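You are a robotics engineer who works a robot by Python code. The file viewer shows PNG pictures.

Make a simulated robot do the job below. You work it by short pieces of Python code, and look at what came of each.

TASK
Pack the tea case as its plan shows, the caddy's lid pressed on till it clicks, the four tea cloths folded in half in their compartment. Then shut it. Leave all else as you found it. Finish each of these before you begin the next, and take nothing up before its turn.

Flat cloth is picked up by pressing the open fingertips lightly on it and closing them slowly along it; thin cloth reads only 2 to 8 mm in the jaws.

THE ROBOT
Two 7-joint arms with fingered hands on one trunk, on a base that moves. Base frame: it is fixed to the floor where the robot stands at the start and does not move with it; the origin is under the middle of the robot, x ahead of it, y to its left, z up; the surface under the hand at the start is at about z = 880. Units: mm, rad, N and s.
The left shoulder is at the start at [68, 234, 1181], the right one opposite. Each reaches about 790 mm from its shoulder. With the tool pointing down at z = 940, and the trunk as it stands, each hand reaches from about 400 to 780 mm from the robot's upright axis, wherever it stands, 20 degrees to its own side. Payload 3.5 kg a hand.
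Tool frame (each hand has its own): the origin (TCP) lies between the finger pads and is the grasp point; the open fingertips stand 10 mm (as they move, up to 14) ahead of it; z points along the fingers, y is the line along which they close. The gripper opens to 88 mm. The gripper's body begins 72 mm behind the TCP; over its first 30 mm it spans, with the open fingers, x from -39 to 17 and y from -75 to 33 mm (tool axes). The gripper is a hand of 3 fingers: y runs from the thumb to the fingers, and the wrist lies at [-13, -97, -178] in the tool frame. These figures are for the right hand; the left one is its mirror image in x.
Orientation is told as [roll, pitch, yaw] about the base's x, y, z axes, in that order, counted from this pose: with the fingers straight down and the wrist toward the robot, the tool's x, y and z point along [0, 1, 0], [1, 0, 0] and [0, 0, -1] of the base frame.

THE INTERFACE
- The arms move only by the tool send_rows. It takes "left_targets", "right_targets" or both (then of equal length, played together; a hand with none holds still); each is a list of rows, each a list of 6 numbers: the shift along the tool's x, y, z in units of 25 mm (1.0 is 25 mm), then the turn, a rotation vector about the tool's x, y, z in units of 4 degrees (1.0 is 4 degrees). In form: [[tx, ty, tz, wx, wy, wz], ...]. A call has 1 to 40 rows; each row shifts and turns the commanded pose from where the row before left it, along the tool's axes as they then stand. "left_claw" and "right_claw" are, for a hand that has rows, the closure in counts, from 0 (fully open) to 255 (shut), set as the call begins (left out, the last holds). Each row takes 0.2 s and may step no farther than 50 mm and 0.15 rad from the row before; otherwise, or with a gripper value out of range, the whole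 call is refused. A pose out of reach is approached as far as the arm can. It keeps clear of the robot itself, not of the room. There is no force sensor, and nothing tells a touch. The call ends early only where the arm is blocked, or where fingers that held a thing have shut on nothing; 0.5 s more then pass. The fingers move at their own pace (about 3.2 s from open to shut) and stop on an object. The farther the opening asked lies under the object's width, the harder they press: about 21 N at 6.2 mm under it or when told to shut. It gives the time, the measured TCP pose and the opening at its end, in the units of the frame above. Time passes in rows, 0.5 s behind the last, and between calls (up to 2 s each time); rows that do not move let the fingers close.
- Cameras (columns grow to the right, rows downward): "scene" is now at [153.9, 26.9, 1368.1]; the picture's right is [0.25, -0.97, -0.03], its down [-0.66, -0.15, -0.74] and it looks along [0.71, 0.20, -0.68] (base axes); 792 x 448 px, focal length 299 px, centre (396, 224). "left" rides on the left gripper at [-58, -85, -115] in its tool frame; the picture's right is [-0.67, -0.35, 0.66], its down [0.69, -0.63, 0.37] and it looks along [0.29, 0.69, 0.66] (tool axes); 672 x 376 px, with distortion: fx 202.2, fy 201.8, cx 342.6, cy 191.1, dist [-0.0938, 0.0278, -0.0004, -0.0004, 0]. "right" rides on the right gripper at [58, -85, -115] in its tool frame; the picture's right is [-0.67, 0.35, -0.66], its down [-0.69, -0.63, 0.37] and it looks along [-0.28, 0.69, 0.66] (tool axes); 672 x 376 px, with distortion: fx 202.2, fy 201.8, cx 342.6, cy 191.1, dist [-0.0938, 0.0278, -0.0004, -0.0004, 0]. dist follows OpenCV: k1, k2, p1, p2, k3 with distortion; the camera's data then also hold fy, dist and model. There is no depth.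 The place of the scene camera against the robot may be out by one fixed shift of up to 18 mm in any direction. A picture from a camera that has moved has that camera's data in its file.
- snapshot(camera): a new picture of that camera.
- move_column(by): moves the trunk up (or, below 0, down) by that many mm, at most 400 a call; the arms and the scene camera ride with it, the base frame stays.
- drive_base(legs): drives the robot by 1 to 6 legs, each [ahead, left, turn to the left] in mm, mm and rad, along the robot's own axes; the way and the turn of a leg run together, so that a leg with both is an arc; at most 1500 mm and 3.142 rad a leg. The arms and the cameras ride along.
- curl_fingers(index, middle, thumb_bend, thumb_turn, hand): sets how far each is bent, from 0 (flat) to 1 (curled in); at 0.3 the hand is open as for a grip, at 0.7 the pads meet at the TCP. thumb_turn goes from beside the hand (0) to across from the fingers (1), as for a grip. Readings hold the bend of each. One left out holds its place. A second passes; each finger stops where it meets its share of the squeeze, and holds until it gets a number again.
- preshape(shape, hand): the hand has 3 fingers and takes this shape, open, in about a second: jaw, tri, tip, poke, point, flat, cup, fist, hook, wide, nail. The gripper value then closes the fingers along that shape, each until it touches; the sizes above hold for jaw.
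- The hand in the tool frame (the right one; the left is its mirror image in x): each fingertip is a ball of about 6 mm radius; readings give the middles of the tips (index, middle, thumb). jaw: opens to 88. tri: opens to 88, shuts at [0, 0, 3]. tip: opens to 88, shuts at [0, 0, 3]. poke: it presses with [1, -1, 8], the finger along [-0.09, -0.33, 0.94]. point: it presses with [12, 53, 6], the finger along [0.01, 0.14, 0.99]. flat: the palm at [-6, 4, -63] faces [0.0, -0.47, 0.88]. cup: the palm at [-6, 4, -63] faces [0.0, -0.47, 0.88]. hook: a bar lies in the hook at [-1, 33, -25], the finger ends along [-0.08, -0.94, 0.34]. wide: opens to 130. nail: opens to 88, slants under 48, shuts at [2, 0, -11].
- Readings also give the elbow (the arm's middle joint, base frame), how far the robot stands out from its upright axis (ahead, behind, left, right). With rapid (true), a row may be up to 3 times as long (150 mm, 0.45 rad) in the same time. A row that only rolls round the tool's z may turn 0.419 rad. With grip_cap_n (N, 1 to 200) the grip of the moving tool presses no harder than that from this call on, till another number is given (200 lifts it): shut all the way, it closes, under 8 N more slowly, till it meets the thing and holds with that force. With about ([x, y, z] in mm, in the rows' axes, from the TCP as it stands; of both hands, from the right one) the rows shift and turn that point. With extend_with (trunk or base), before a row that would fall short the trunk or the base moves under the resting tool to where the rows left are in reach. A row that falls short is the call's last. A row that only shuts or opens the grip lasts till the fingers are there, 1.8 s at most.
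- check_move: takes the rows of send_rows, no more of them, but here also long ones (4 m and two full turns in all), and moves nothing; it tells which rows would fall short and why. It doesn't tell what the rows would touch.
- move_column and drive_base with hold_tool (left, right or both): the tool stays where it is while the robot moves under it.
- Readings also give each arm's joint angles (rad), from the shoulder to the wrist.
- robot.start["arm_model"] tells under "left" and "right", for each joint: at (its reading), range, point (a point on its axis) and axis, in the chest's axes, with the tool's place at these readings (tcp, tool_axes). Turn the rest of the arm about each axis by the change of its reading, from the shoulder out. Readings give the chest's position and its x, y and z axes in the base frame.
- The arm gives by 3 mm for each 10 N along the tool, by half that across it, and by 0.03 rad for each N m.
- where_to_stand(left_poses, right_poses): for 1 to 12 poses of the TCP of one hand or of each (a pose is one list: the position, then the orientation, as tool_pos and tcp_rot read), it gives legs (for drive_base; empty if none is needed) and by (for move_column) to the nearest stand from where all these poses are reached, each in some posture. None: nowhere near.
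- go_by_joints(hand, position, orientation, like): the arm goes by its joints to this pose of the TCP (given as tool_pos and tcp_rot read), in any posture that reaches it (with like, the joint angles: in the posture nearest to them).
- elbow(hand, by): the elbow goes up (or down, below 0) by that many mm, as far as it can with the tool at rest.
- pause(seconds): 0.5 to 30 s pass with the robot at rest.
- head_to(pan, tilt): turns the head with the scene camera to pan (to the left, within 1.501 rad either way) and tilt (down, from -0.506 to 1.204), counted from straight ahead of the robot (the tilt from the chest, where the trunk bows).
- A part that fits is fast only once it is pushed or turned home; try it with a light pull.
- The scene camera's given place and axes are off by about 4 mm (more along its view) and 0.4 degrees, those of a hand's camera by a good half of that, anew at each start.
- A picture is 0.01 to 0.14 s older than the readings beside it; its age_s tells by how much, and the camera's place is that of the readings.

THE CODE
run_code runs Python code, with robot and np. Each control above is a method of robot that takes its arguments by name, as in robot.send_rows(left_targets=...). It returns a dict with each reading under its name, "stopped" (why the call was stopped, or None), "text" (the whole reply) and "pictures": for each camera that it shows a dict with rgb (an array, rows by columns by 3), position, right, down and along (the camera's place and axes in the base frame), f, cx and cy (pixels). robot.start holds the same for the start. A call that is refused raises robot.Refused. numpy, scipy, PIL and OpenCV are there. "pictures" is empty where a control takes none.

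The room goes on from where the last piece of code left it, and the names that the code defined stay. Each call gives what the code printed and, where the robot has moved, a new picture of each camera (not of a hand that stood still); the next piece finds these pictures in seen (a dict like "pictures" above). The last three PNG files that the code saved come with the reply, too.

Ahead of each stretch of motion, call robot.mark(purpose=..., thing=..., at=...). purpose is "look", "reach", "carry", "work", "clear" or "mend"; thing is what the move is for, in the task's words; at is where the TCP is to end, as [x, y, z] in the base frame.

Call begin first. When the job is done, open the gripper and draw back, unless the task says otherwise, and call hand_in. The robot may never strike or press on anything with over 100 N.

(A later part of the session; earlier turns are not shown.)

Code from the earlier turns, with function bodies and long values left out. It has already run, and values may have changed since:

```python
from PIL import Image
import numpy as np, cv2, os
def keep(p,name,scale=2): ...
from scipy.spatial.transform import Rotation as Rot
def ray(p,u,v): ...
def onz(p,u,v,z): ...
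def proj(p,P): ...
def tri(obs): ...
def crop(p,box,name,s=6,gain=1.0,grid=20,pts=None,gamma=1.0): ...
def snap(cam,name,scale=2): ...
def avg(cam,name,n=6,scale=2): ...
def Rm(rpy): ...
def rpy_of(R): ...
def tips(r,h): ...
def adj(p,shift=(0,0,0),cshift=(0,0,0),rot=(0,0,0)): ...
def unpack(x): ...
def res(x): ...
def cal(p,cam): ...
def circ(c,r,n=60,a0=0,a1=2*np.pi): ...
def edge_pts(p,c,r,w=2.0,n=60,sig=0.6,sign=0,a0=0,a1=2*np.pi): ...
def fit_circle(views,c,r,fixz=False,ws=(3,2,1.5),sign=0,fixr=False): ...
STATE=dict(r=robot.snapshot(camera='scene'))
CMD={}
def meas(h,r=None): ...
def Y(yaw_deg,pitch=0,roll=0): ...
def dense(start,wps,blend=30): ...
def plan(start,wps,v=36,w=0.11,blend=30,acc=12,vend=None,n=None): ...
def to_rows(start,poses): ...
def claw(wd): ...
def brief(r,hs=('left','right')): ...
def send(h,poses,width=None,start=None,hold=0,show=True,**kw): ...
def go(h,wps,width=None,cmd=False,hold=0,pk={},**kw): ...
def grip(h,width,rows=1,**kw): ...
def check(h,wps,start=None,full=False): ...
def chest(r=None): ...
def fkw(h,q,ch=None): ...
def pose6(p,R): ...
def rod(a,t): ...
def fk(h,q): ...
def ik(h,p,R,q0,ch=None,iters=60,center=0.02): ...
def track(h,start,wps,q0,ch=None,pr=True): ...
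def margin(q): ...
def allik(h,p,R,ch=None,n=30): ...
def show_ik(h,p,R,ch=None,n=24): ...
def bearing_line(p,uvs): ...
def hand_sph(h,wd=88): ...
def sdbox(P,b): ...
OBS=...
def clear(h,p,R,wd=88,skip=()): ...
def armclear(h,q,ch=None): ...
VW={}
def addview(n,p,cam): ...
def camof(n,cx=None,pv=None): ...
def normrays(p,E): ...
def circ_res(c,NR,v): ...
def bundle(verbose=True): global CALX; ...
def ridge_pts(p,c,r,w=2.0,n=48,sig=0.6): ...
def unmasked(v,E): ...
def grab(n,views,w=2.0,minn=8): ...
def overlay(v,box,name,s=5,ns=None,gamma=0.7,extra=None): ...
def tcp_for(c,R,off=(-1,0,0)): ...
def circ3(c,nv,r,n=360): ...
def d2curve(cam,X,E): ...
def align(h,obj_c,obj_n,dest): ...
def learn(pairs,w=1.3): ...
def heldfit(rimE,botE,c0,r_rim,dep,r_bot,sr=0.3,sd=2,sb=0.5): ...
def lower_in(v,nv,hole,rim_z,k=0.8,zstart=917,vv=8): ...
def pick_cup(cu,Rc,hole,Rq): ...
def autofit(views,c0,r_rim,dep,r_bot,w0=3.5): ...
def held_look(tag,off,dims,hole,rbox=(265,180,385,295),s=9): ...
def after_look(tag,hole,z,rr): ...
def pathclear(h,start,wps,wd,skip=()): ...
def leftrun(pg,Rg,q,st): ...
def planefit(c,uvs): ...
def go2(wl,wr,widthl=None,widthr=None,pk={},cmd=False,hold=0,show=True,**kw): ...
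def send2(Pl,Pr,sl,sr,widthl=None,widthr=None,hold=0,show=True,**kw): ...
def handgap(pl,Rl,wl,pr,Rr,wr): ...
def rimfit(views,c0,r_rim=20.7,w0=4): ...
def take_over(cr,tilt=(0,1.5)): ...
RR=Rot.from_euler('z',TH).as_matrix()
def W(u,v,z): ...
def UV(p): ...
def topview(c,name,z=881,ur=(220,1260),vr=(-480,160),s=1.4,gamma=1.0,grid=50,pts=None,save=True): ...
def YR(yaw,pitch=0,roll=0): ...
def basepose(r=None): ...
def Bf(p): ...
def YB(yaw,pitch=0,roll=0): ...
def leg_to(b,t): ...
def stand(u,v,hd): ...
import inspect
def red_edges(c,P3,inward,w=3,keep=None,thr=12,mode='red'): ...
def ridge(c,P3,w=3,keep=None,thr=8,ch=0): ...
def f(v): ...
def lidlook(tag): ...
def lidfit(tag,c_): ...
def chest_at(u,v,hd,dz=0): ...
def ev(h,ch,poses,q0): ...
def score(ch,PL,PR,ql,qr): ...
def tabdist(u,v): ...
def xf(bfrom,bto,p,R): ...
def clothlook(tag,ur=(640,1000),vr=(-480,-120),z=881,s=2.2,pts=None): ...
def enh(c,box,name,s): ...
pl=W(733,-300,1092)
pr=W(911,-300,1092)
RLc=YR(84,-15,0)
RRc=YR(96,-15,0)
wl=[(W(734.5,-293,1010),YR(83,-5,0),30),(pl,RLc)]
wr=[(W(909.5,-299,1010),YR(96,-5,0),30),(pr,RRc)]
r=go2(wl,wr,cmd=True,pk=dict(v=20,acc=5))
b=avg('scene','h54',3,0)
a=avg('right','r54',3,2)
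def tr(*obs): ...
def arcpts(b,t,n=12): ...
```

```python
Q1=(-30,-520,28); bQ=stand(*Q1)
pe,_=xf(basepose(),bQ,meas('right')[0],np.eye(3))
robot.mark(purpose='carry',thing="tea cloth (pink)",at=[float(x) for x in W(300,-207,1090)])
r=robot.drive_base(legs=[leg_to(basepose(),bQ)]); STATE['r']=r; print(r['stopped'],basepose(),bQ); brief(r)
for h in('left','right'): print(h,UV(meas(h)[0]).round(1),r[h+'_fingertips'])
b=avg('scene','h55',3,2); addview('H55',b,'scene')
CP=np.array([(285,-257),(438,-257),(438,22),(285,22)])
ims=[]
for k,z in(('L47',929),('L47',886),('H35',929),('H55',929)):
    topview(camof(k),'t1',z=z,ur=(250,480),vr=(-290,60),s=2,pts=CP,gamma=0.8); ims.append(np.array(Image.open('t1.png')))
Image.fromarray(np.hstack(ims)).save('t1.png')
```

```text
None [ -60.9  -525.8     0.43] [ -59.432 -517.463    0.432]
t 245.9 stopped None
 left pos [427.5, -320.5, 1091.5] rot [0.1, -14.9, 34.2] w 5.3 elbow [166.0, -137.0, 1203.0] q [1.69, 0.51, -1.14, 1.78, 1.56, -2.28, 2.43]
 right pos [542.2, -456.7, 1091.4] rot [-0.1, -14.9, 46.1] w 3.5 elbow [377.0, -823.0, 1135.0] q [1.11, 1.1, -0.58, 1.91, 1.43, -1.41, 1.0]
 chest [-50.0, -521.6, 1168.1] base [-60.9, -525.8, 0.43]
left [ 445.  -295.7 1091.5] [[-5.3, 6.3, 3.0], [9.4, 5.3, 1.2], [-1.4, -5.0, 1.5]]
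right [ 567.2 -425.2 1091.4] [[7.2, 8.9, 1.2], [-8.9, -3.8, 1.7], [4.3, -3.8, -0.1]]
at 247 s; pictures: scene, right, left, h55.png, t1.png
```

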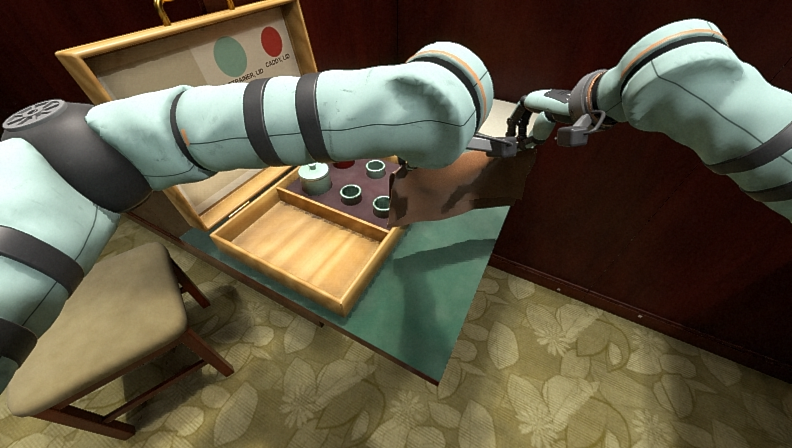

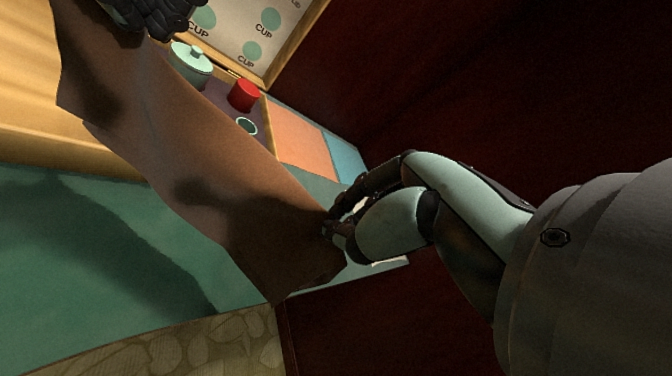

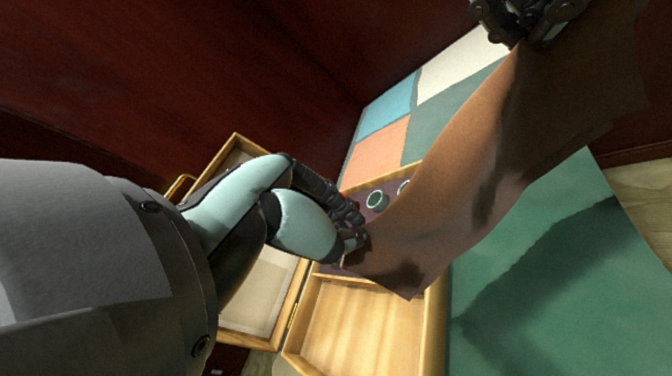

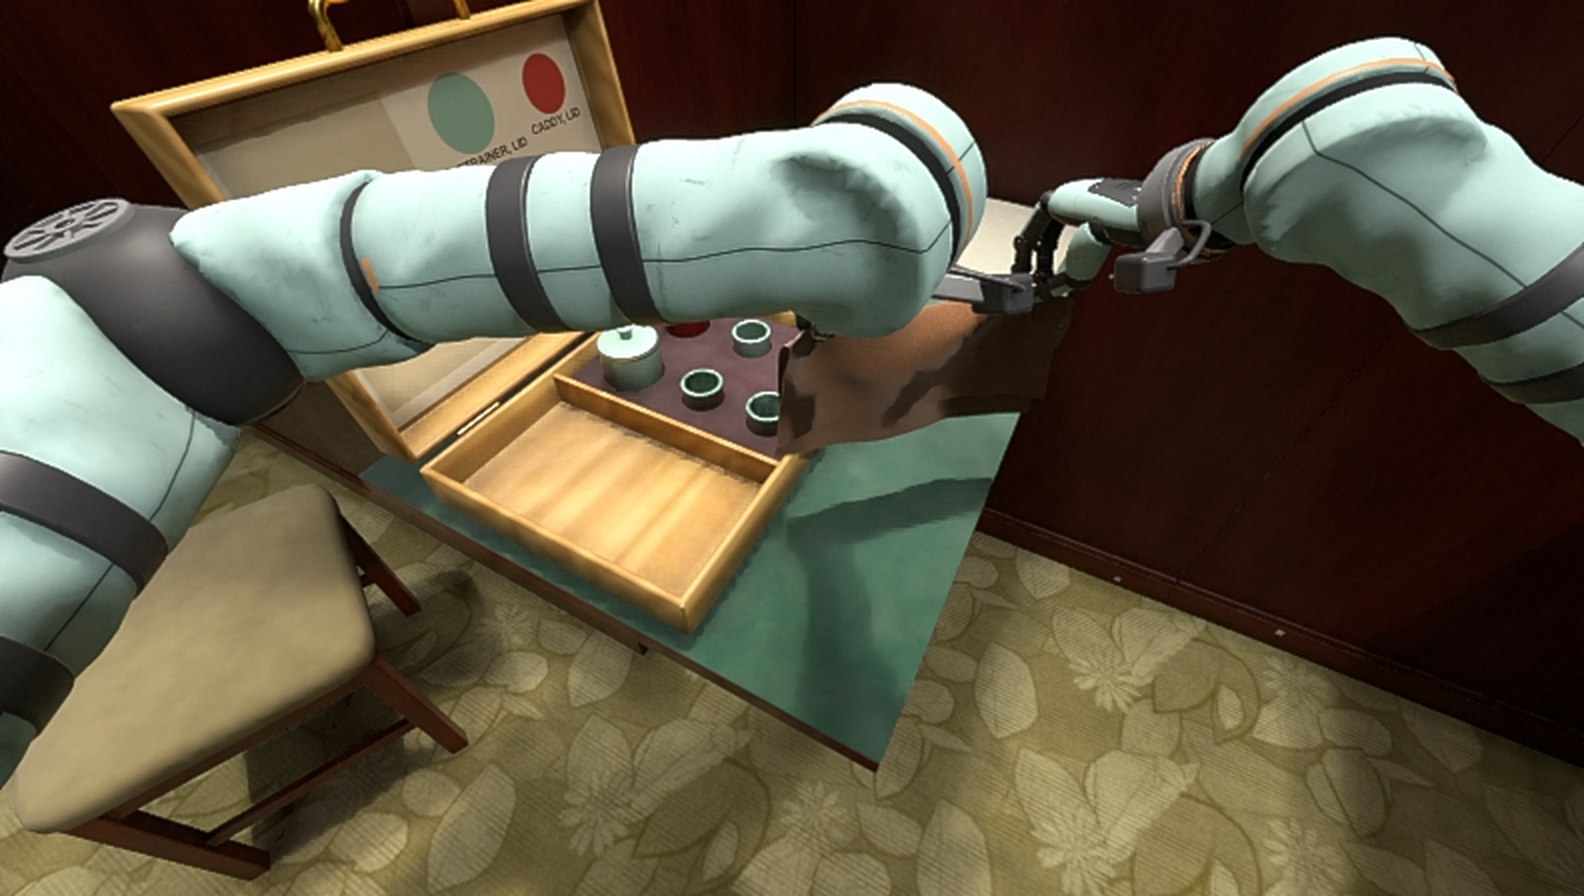

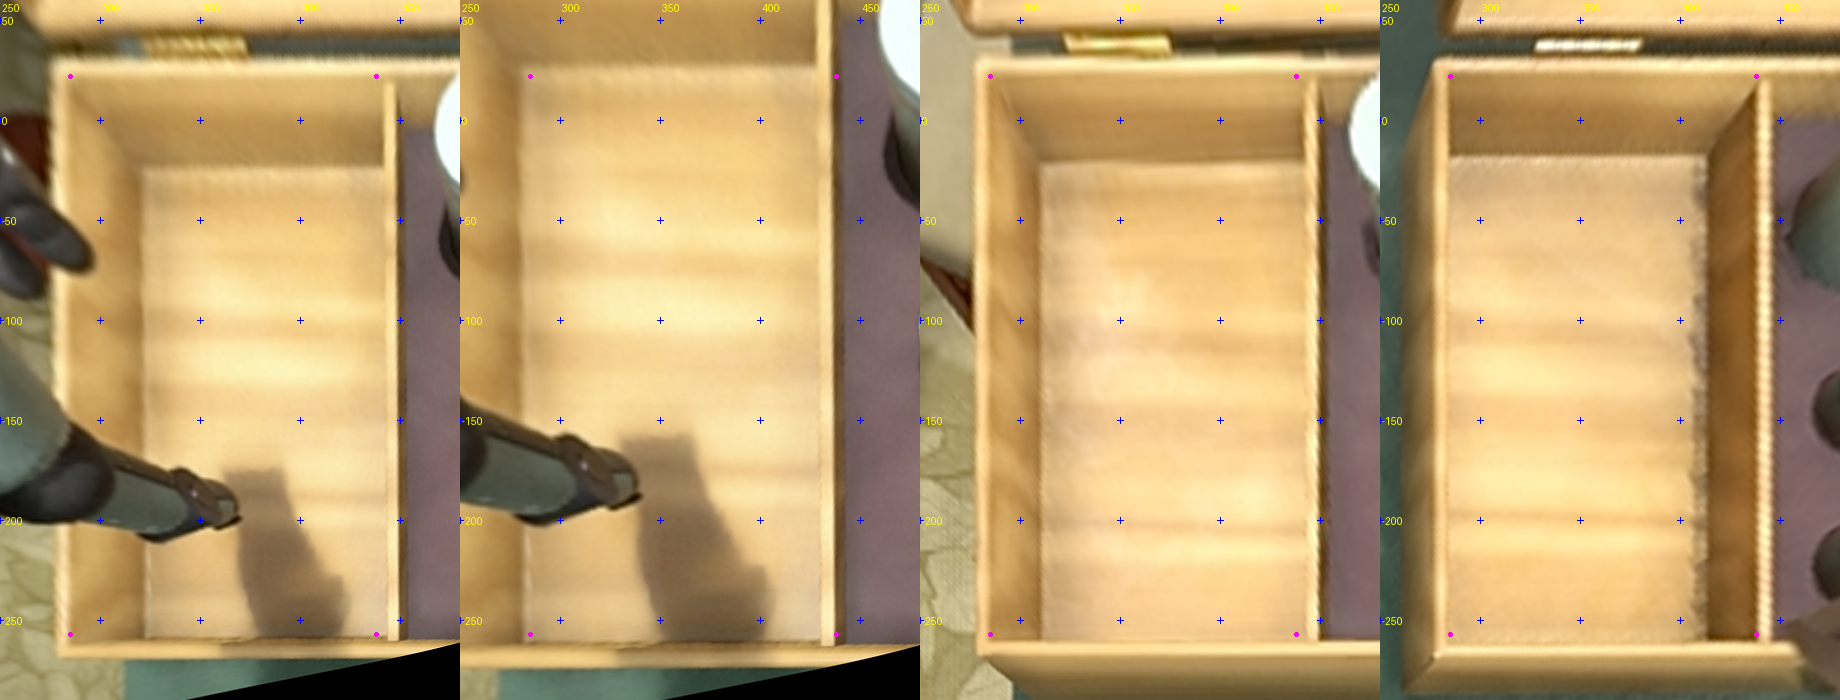

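```python
def pairpose(x):
    uc,vc,z,ang,sp,yl,yr,pit,dz=x   # ang = heading the pair faces (deg); left hand lies to the left of it
    n=np.array([-np.sin(np.radians(ang)),np.cos(np.radians(ang))])*sp/2
    return (W(uc+n[0],vc+n[1],z+dz/2),YR(ang+yl,pit,0)),(W(uc-n[0],vc-n[1],z-dz/2),YR(ang+yr,pit,0))
def yawpit(R):
    M=RR.T@R; y=M[:,1]; return np.degrees(np.arctan2(y[1],y[0])),-np.degrees(np.arcsin(y[2]))
def pairnow(cmd=True):
    (pl,Rl),(pr,Rr)=(CMD['left'],CMD['right']) if cmd else (meas('left'),meas('right'))
    a,b=UV(pl),UV(pr); d=a-b; ang=np.degrees(np.arctan2(-d[0],d[1])); c=(a+b)/2; (yl,p1),(yr,p2)=yawpit(Rl),yawpit(Rr)
    return np.array([c[0],c[1],c[2],ang,np.hypot(d[0],d[1]),yl-ang,yr-ang,(p1+p2)/2,d[2]])
def pairplan(x0,wps,v=25,acc=6,vend=None,blend=25,w=5.0):
    X=[np.array(x0,float)]+[np.array(w_[:9],float) for w_ in wps]; bl=[0]+[(w_[9] if len(w_)>9 else blend) for w_ in wps]
    def dist(a,b):
        d=b-a; return max(np.linalg.norm(d[:3])+abs(np.radians(d[3]))*a[4]/2*0.7,(abs(d[3])+max(abs(d[5]),abs(d[6]))+abs(d[7]))*v/w*0.8,abs(d[4]),abs(d[8]),1e-6)
    D=[X[0]]
    for i in range(1,len(X)):
        if i<len(X)-1:
            la,lb=dist(X[i-1],X[i]),dist(X[i],X[i+1]); ra,rb=min(bl[i]/la,0.5),min(bl[i]/lb,0.5)
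            a=X[i]+(X[i-1]-X[i])*ra; b=X[i]+(X[i+1]-X[i])*rb
            D+=list(np.linspace(D[-1],a,30)[1:]); D+=[(1-t)**2*a+2*t*(1-t)*X[i]+t*t*b for t in np.linspace(0,1,20)[1:]]
        else: D+=list(np.linspace(D[-1],X[i],30)[1:])
    D=np.array(D); ds=np.array([dist(a,b) for a,b in zip(D[:-1],D[1:])]); s=np.r_[0,np.cumsum(ds)]; S=s[-1]; sm=(s[1:]+s[:-1])/2; a2=vend or acc
    vel=np.minimum(v,np.minimum(np.sqrt(2*acc*sm+(0.3*acc)**2),np.sqrt(2*a2*(S-sm)+(0.3*a2)**2))); T=np.r_[0,np.cumsum(ds/vel)]; N=max(1,int(np.ceil(T[-1])))
    tt=np.linspace(0,T[-1],N+1)[1:]; return np.array([np.interp(tt,T,D[:,k]) for k in range(9)]).T
def pairgo(wps,cmd=True,wd=10,dry=False,widths=(None,None),hold=0,pk={},minclear=3,skip=('case','table'),**kw):
    sl,sr=(CMD['left'],CMD['right']) if cmd else (meas('left'),meas('right'))
    Xs=pairplan(pairnow(cmd),wps,**pk); PP=[pairpose(x) for x in Xs]; Pl=[p[0] for p in PP]; Pr=[p[1] for p in PP]
    m={}
    for h,P_ in(('left',Pl),('right',Pr)):
        for p,R in P_:
            for k,x_ in clear(h,p,R,wd,skip).items(): m[k]=min(m.get(k,1e9),x_)
    gap=min(handgap(a[0],a[1],wd,b[0],b[1],wd) for a,b in PP); print('rows',len(Xs),'gap %.0f'%gap,{k:v for k,v in m.items() if v<60})
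    rl,rr=to_rows(sl,Pl),to_rows(sr,Pr); t=robot.check_move(left_targets=rl[:40],right_targets=rr[:40])['text']; print(t.split('\n')[0] if t.startswith('every') else t)
    if dry: return Xs
    assert t.startswith('every') and min(m.values())>minclear and gap>8
    return send2(Pl,Pr,sl,sr,widths[0],widths[1],hold,**kw)
# walls of the compartment for the clearance model
def rbox(u0,u1,v0,v1,z0,z1): return (W((u0+u1)/2,(v0+v1)/2,(z0+z1)/2),np.array([u1-u0,v1-v0,z1-z0])/2.,RR.copy())
OBS['w_near']=rbox(276,284,-269,31,880,929); OBS['w_div']=rbox(441,448,-269,31,880,925); OBS['w_front']=rbox(276,674,-269,-261,880,929); OBS['w_rear']=rbox(276,674,23,31,880,929)
print(np.allclose(RR@np.array([100,50,3.]),W(100,50,3)),pairnow(False).round(1))
wps=[(330,-150,1092,4,180,-3,16,-12,0,45),(304,-119,1085,0,180,0,18,-10,0,15),(304,-119,1040,0,180,0,18,-10,0)]
pairgo(wps,cmd=False,dry=True,pk=dict(v=24,acc=4))[[0,-1]].round(1)
```

```text
True [ 506.1 -360.5 1091.4   43.4  178.1   -5.9    6.   -14.9    0.1]
rows 22 gap 39 {'lid': 45.8}
every row is in reach
at 247 s; pictures: scene
```

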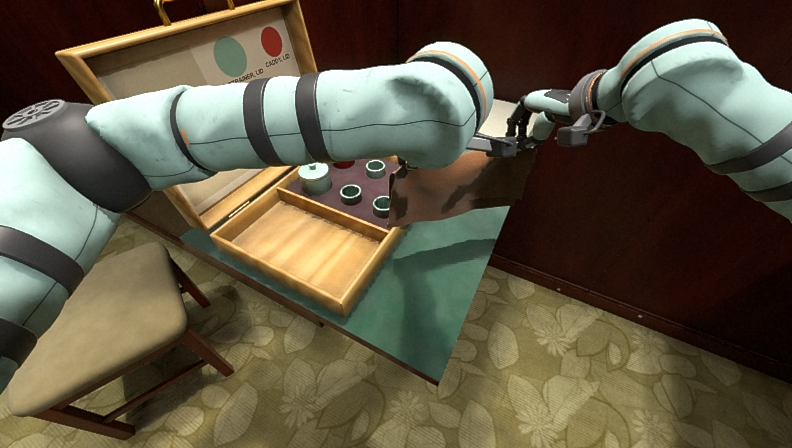

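```python
robot.mark(purpose='carry',thing="tea cloth (pink)",at=[float(x) for x in W(304,-209,1040)])
r=pairgo(wps,cmd=False,pk=dict(v=24,acc=4,vend=2),grip_cap_n=10)
print(r['left_fingertips'],r['right_fingertips'])
def look3(tag):
    b=avg('scene','h'+tag,3,0); addview('H'+tag,b,'scene')
    a=avg('left','l'+tag,3,0); addview('L'+tag,a,'left'); a=avg('right','r'+tag,3,0); addview('R'+tag,a,'right')
look3('56')
crop(camof('H56'),(180,120,440,330),'c',s=5,gamma=0.7)
crop(camof('L56'),(250,0,672,376),'c2',s=3,gamma=0.6); crop(camof('R56'),(0,0,422,376),'c3',s=3,gamma=0.6)
```

```text
rows 25 gap 39 {'lid': 45.8}
every row is in reach
t 252.7 stopped None
 left pos [301.6, -45.3, 1039.2] rot [0.1, -10.2, -3.3] w 3.2 elbow [-104.0, 19.0, 1145.0] q [0.81, 1.37, -0.48, 1.95, 1.65, -1.13, 0.57]
 right pos [291.3, -224.7, 1040.2] rot [-0.1, -10.1, 14.8] w 3.4 elbow [327.0, -511.0, 1228.0] q [1.88, 0.21, -1.35, 1.66, 1.76, -2.26, 2.76]
 chest [-52.5, -518.1, 1168.0] base [-60.8, -525.9, 0.43]
[[-5.3, 6.3, 3.0], [9.3, 4.1, 3.5], [-1.4, -5.0, 1.5]] [[4.8, 10.4, 1.5], [-10.1, -3.4, 1.7], [4.3, -3.8, -0.1]]
at 253 s; pictures: scene, right, left, c.png, c2.png, c3.png
```

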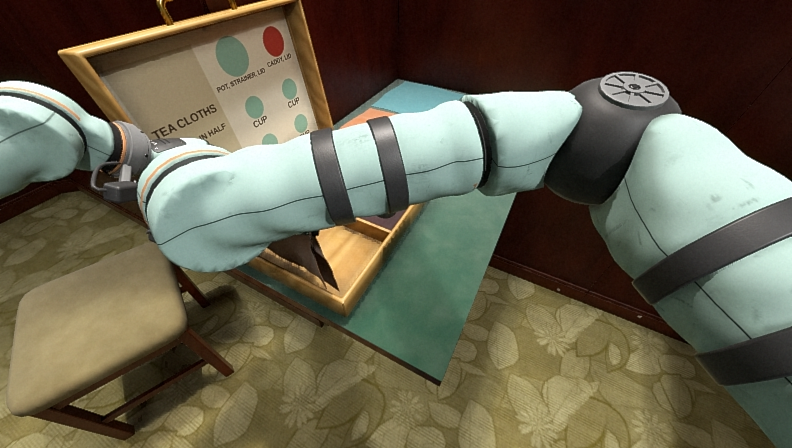

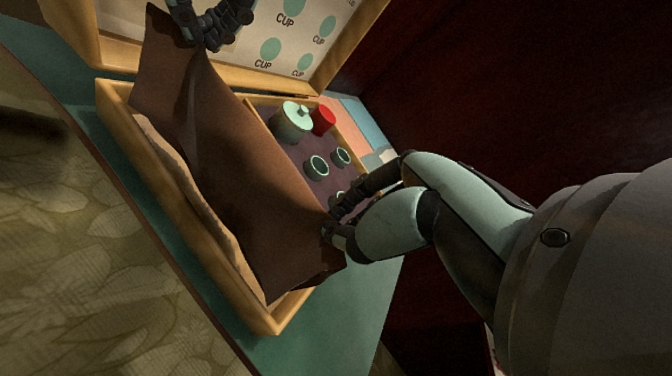

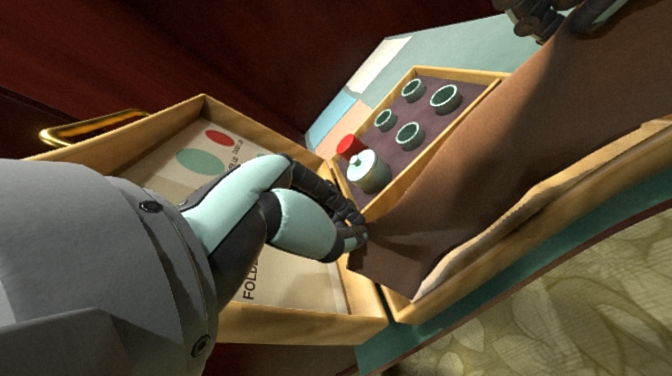

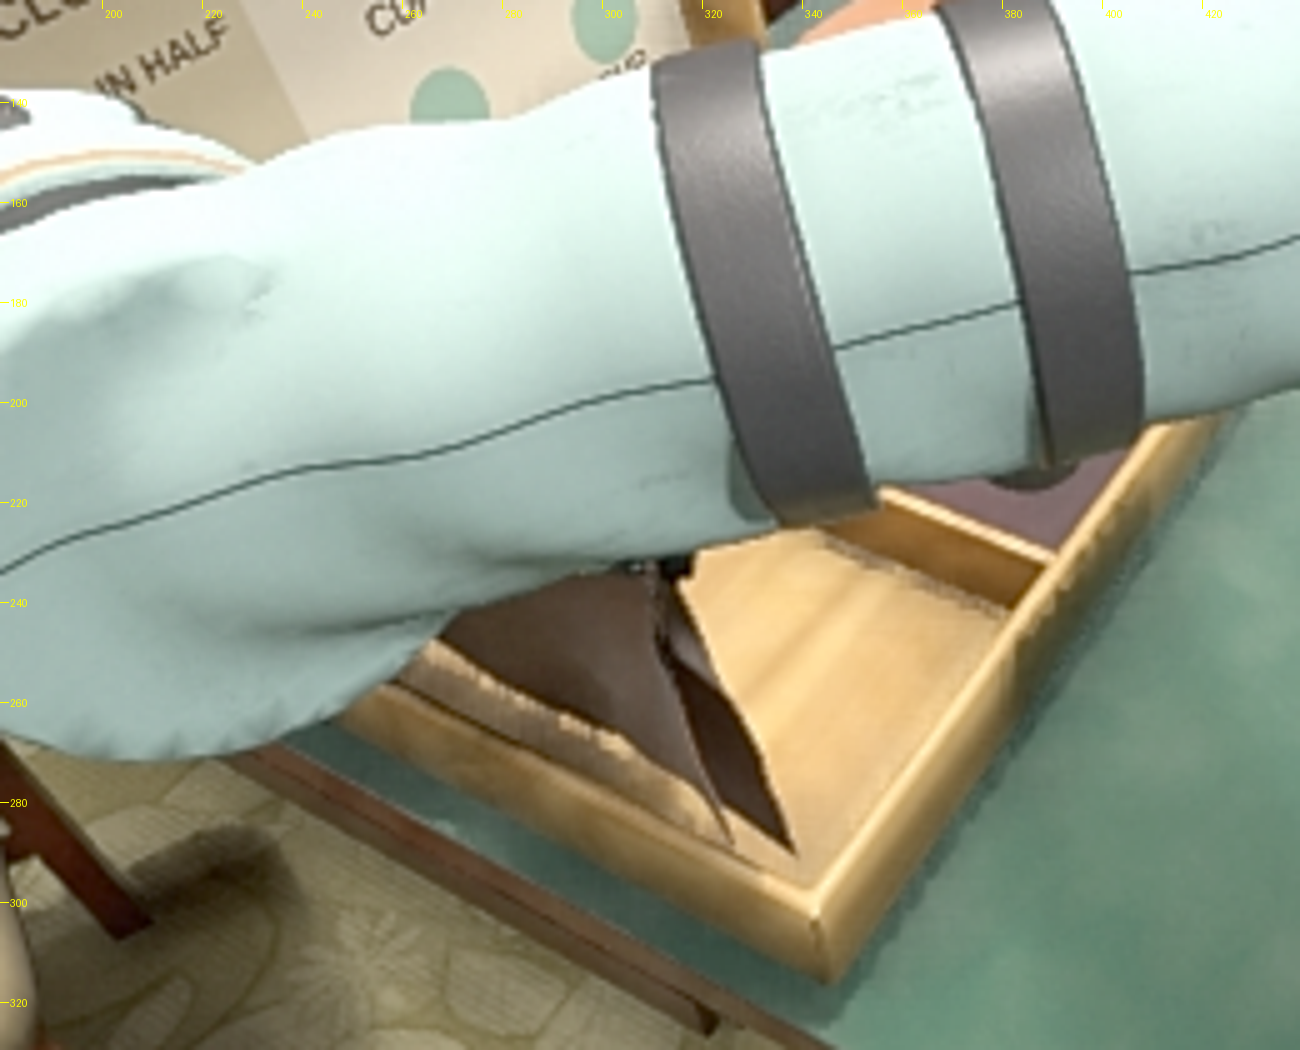

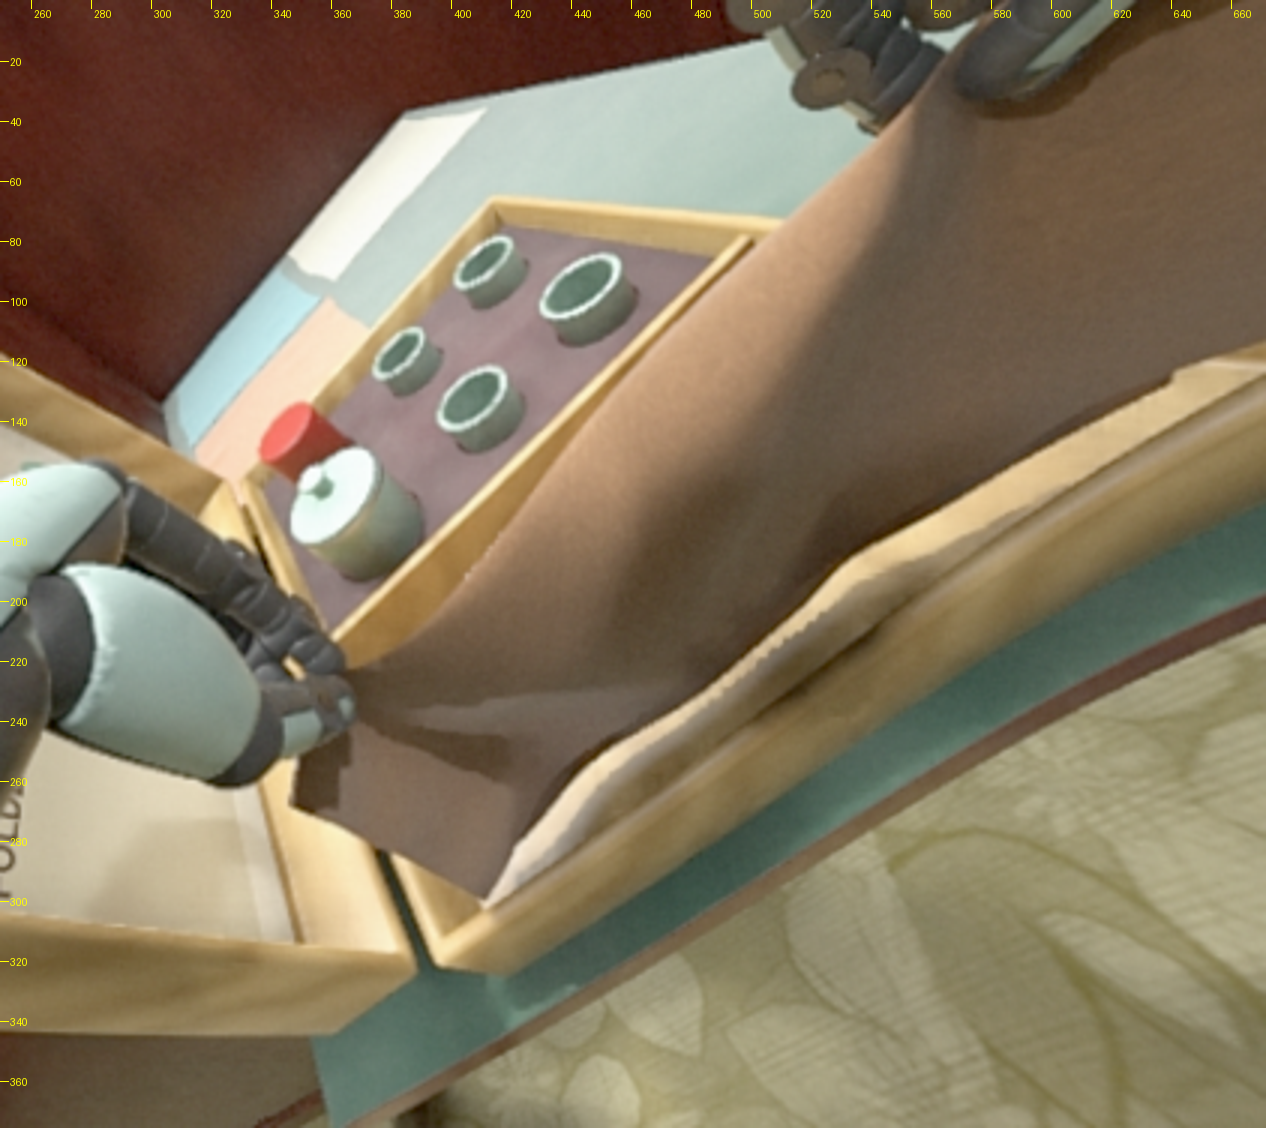

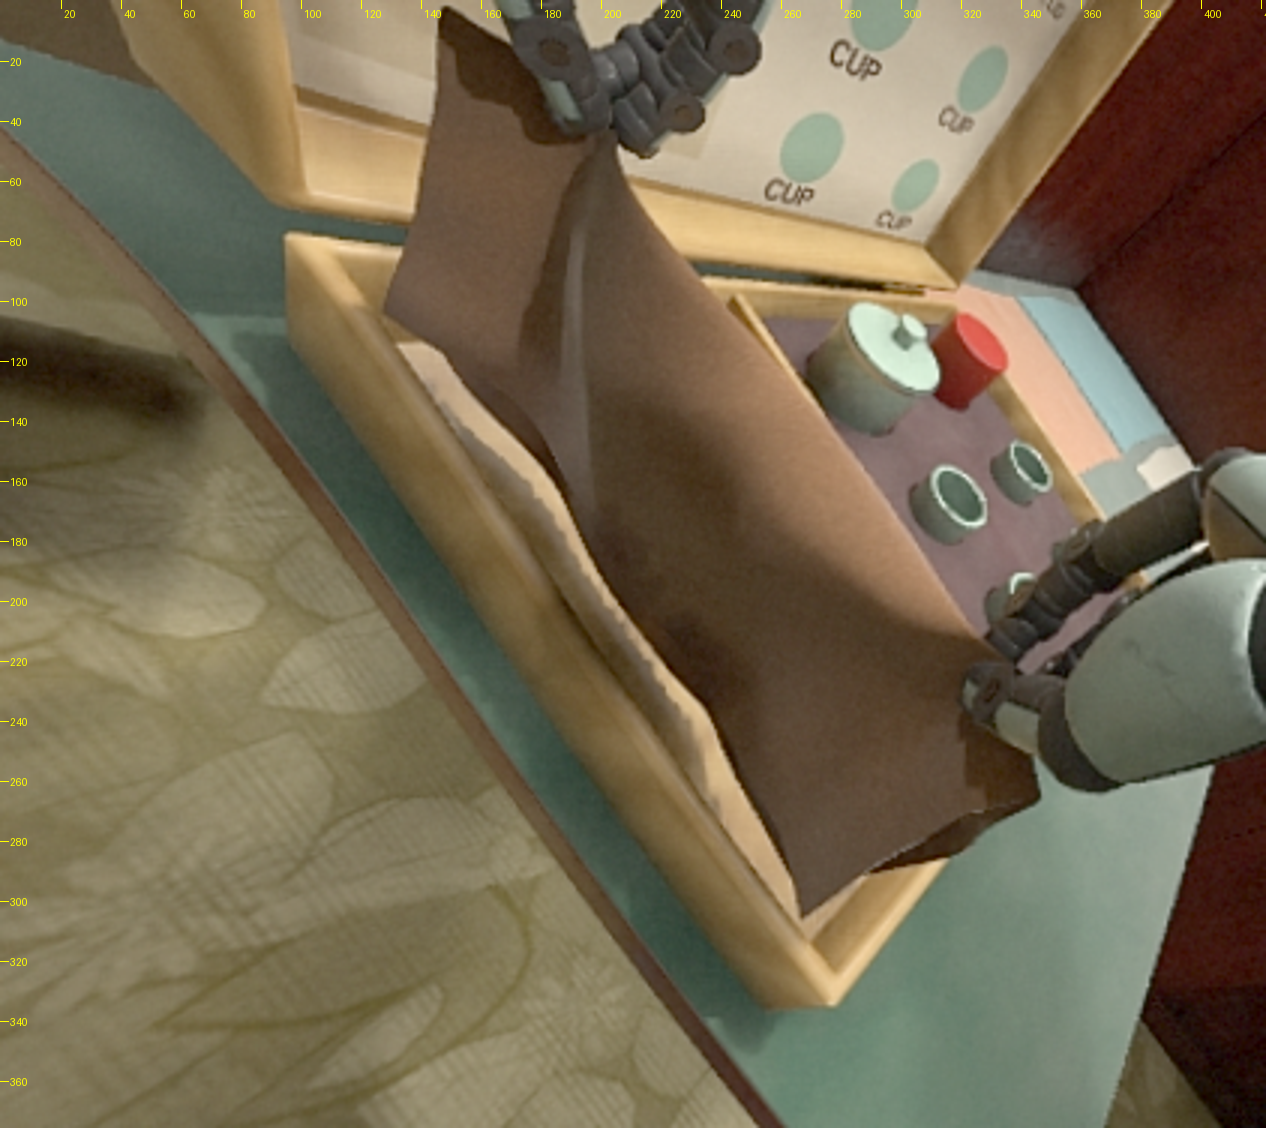

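```python
print('near-left',tr(('L56',411,301),('R56',127,103)))
print('near-right',tr(('H56',326,289),('R56',267,305)))
print('far-right',tr(('H56',338.5,290.5),('L56',641,124)))
print('crest-left',tr(('L56',346,267),('R56',147,2)))
for z in (889,895,900,905): print(z,UV(onz(camof('H56'),338.5,290.5,z)).round(1))
```

```text
near-left (array([284. ,   3.1, 927.8]), [1.7, 1.7])
near-right (array([ 280.4, -236.8,  940.8]), [0.3, 0.3])
far-right (array([ 299.1, -241.8,  911.7]), [0.5, 0.5])
crest-left (array([ 283.3,   -9. , 1035.9]), [0.2, 0.2])
889 [ 309.5 -230.8  889. ]
895 [ 306.9 -233.7  895. ]
900 [ 304.7 -236.1  900. ]
905 [ 302.6 -238.5  905. ]
at 253 s; pictures: none, as the robot has not moved
```

```python
robot.mark(purpose='work',thing="tea cloth (pink)",at=[float(x) for x in W(402,-209,905)])
wps=[(305,-119,1027,0,180,0,18,-10,8,5),(320,-119,996,0,180,0,18,-7,10,8),(336,-119,980,0,180,0,18,-5,8)]
r=pairgo(wps,pk=dict(v=8,acc=3))
print(r['left_fingertips'],r['right_fingertips'])
look3('57')
crop(camof('H57'),(220,160,420,320),'c',s=6,gamma=0.7)
crop(camof('L57'),(250,0,672,376),'c2',s=3,gamma=0.6); crop(camof('R57'),(0,0,422,376),'c3',s=3,gamma=0.6)
```

```text
rows 11 gap 50 {'lid': 37.0, 'w_near': 54.2, 'w_front': 58.7}
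every row is in reach
t 255.3 stopped None
 left pos [332.7, -47.2, 983.4] rot [0.0, -5.2, -3.4] w 3.2 elbow [-63.0, 12.0, 1113.0] q [0.88, 1.2, -0.61, 1.8, 1.57, -1.19, 0.55]
 right pos [323.8, -226.4, 975.9] rot [-0.1, -5.0, 14.6] w 3.4 elbow [342.0, -527.0, 1171.0] q [1.68, 0.22, -1.35, 1.58, 1.56, -2.12, 2.58]
 chest [-52.3, -518.4, 1169.1] base [-60.8, -525.9, 0.43]
[[-5.3, 6.3, 3.0], [9.3, 4.1, 3.5], [-1.4, -5.0, 1.5]] [[4.8, 10.4, 1.5], [-10.1, -3.4, 1.7], [4.3, -3.8, -0.1]]
at 255 s; pictures: scene, right, left, c.png, c2.png, c3.png
```

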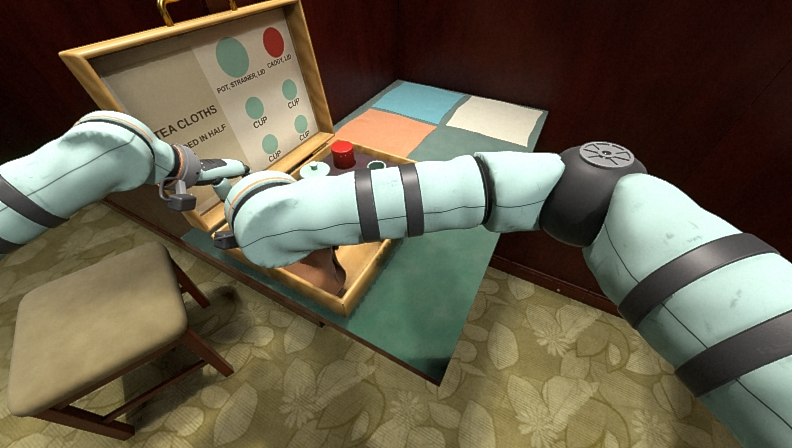

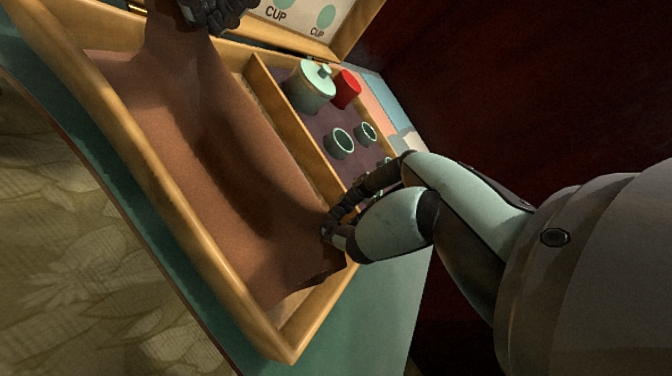

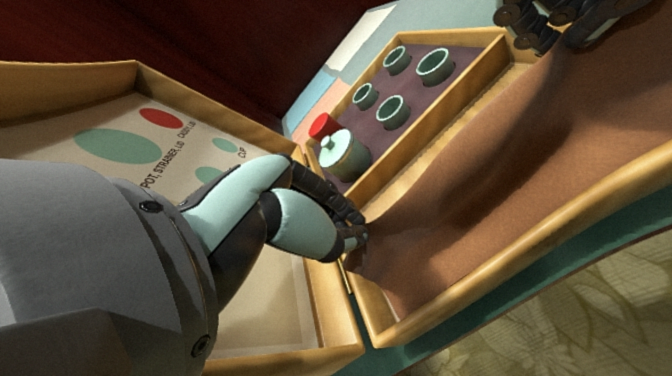

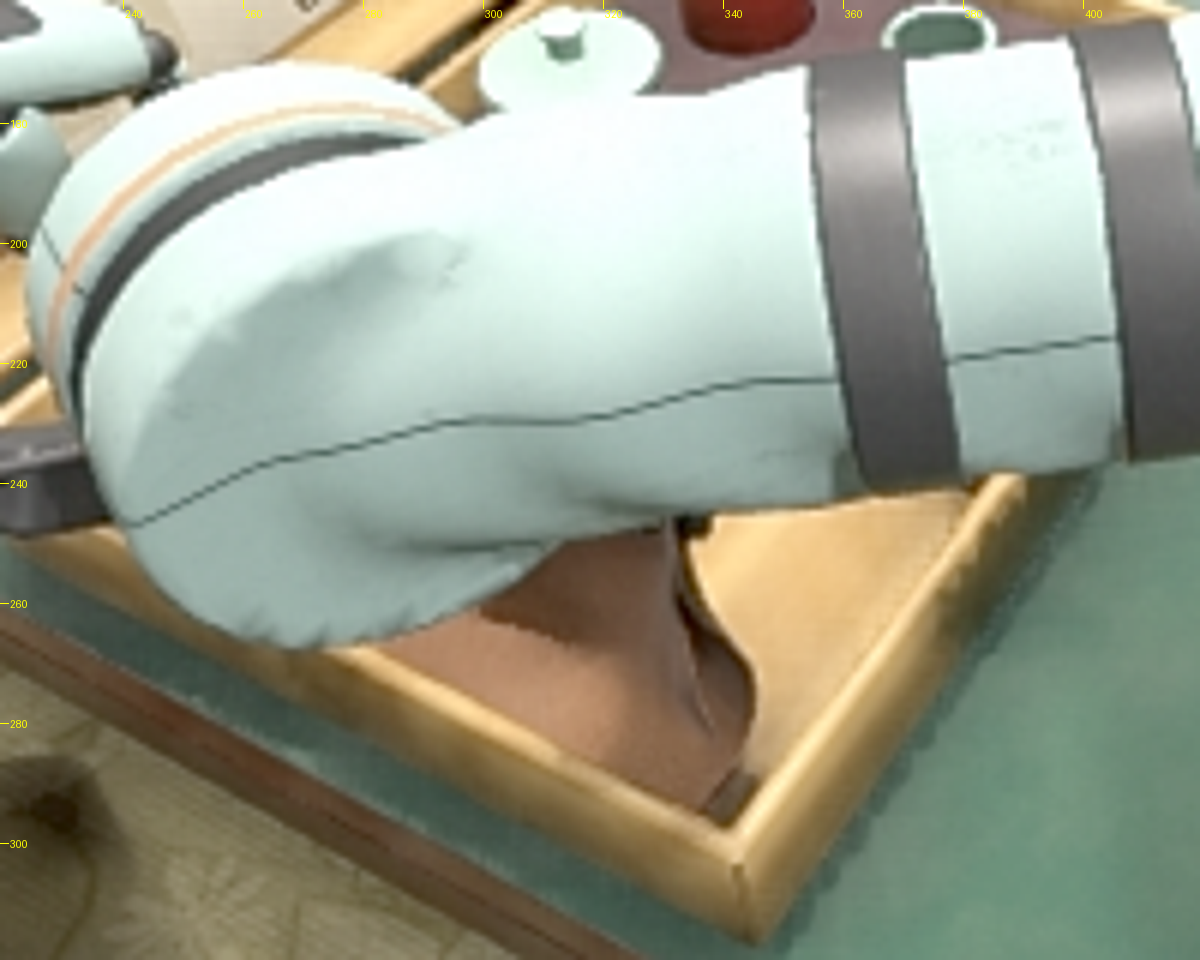

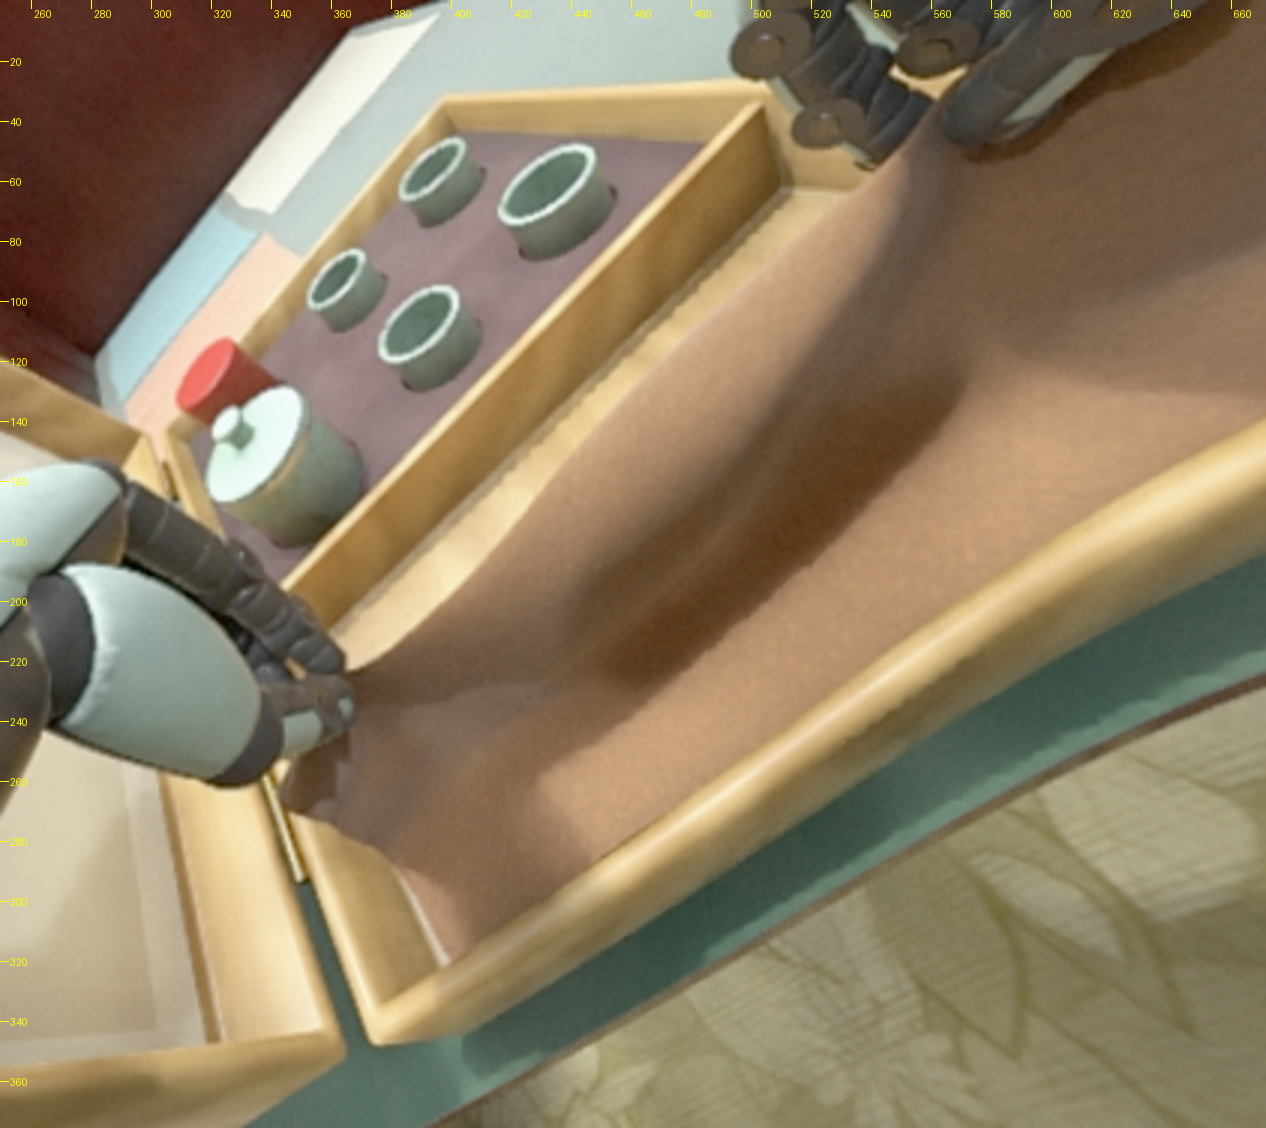

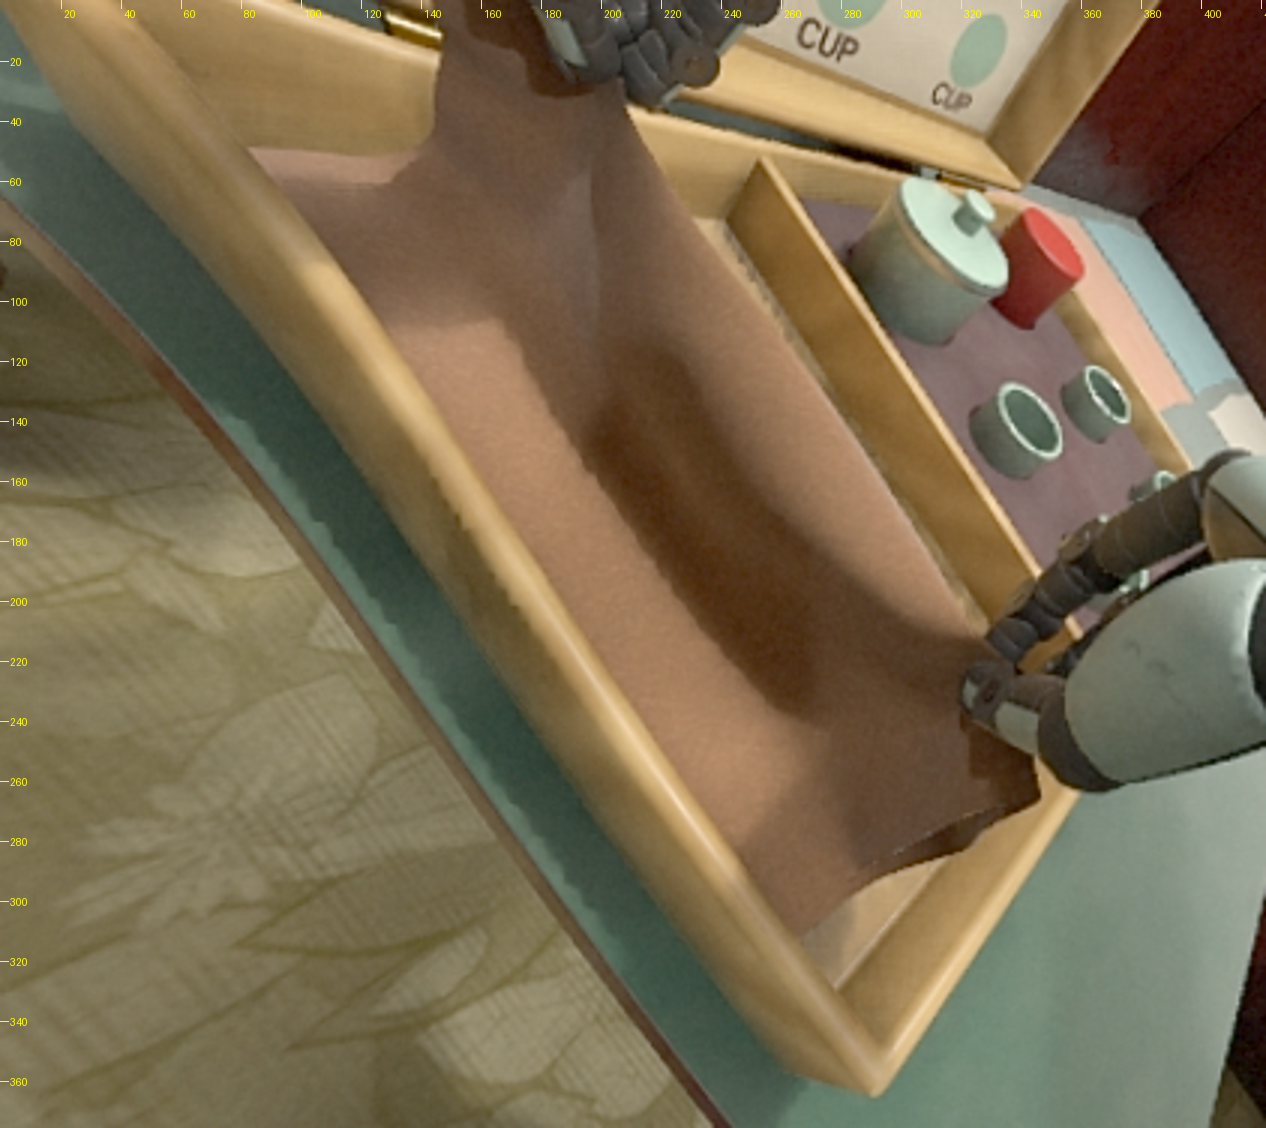

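```python
wps=[(366,-120,953,0,180,0,16,-2,5,15),(393,-121,915,0,180,0,14,0,2)]
r=pairgo(wps,pk=dict(v=9,acc=3))
print(r['left_fingertips'],r['right_fingertips'])
clothlook('58',ur=(260,470),vr=(-285,50),z=892,s=2.8)
crop(camof('L58'),(250,0,672,376),'c2',s=3,gamma=0.6); crop(camof('R58'),(0,0,422,376),'c3',s=3,gamma=0.6)
```

```text
rows 12 gap 40 {'lid': 26.0, 'pot': 43.3, 'w_near': 54.4, 'w_div': 18.7, 'w_front': 37.6, 'w_rear': 37.4}
every row is in reach
t 258.0 stopped None
 left pos [390.0, -52.0, 916.2] rot [0.0, 0.0, -3.1] w 3.2 elbow [5.0, -16.0, 1079.0] q [0.98, 0.95, -0.73, 1.49, 1.48, -1.21, 0.47]
 right pos [380.1, -232.5, 913.9] rot [-0.2, 0.1, 11.0] w 3.4 elbow [349.1, -544.0, 1129.0] q [1.54, 0.24, -1.36, 1.4, 1.39, -1.91, 2.36]
 chest [-51.7, -518.3, 1169.1] base [-60.8, -525.9, 0.43]
[[-5.3, 6.3, 3.0], [9.3, 4.1, 3.5], [-1.4, -5.0, 1.5]] [[4.8, 10.4, 1.5], [-10.1, -3.4, 1.7], [4.3, -3.8, -0.1]]
at 258 s; pictures: scene, right, left, t1.png, c2.png, c3.png
```

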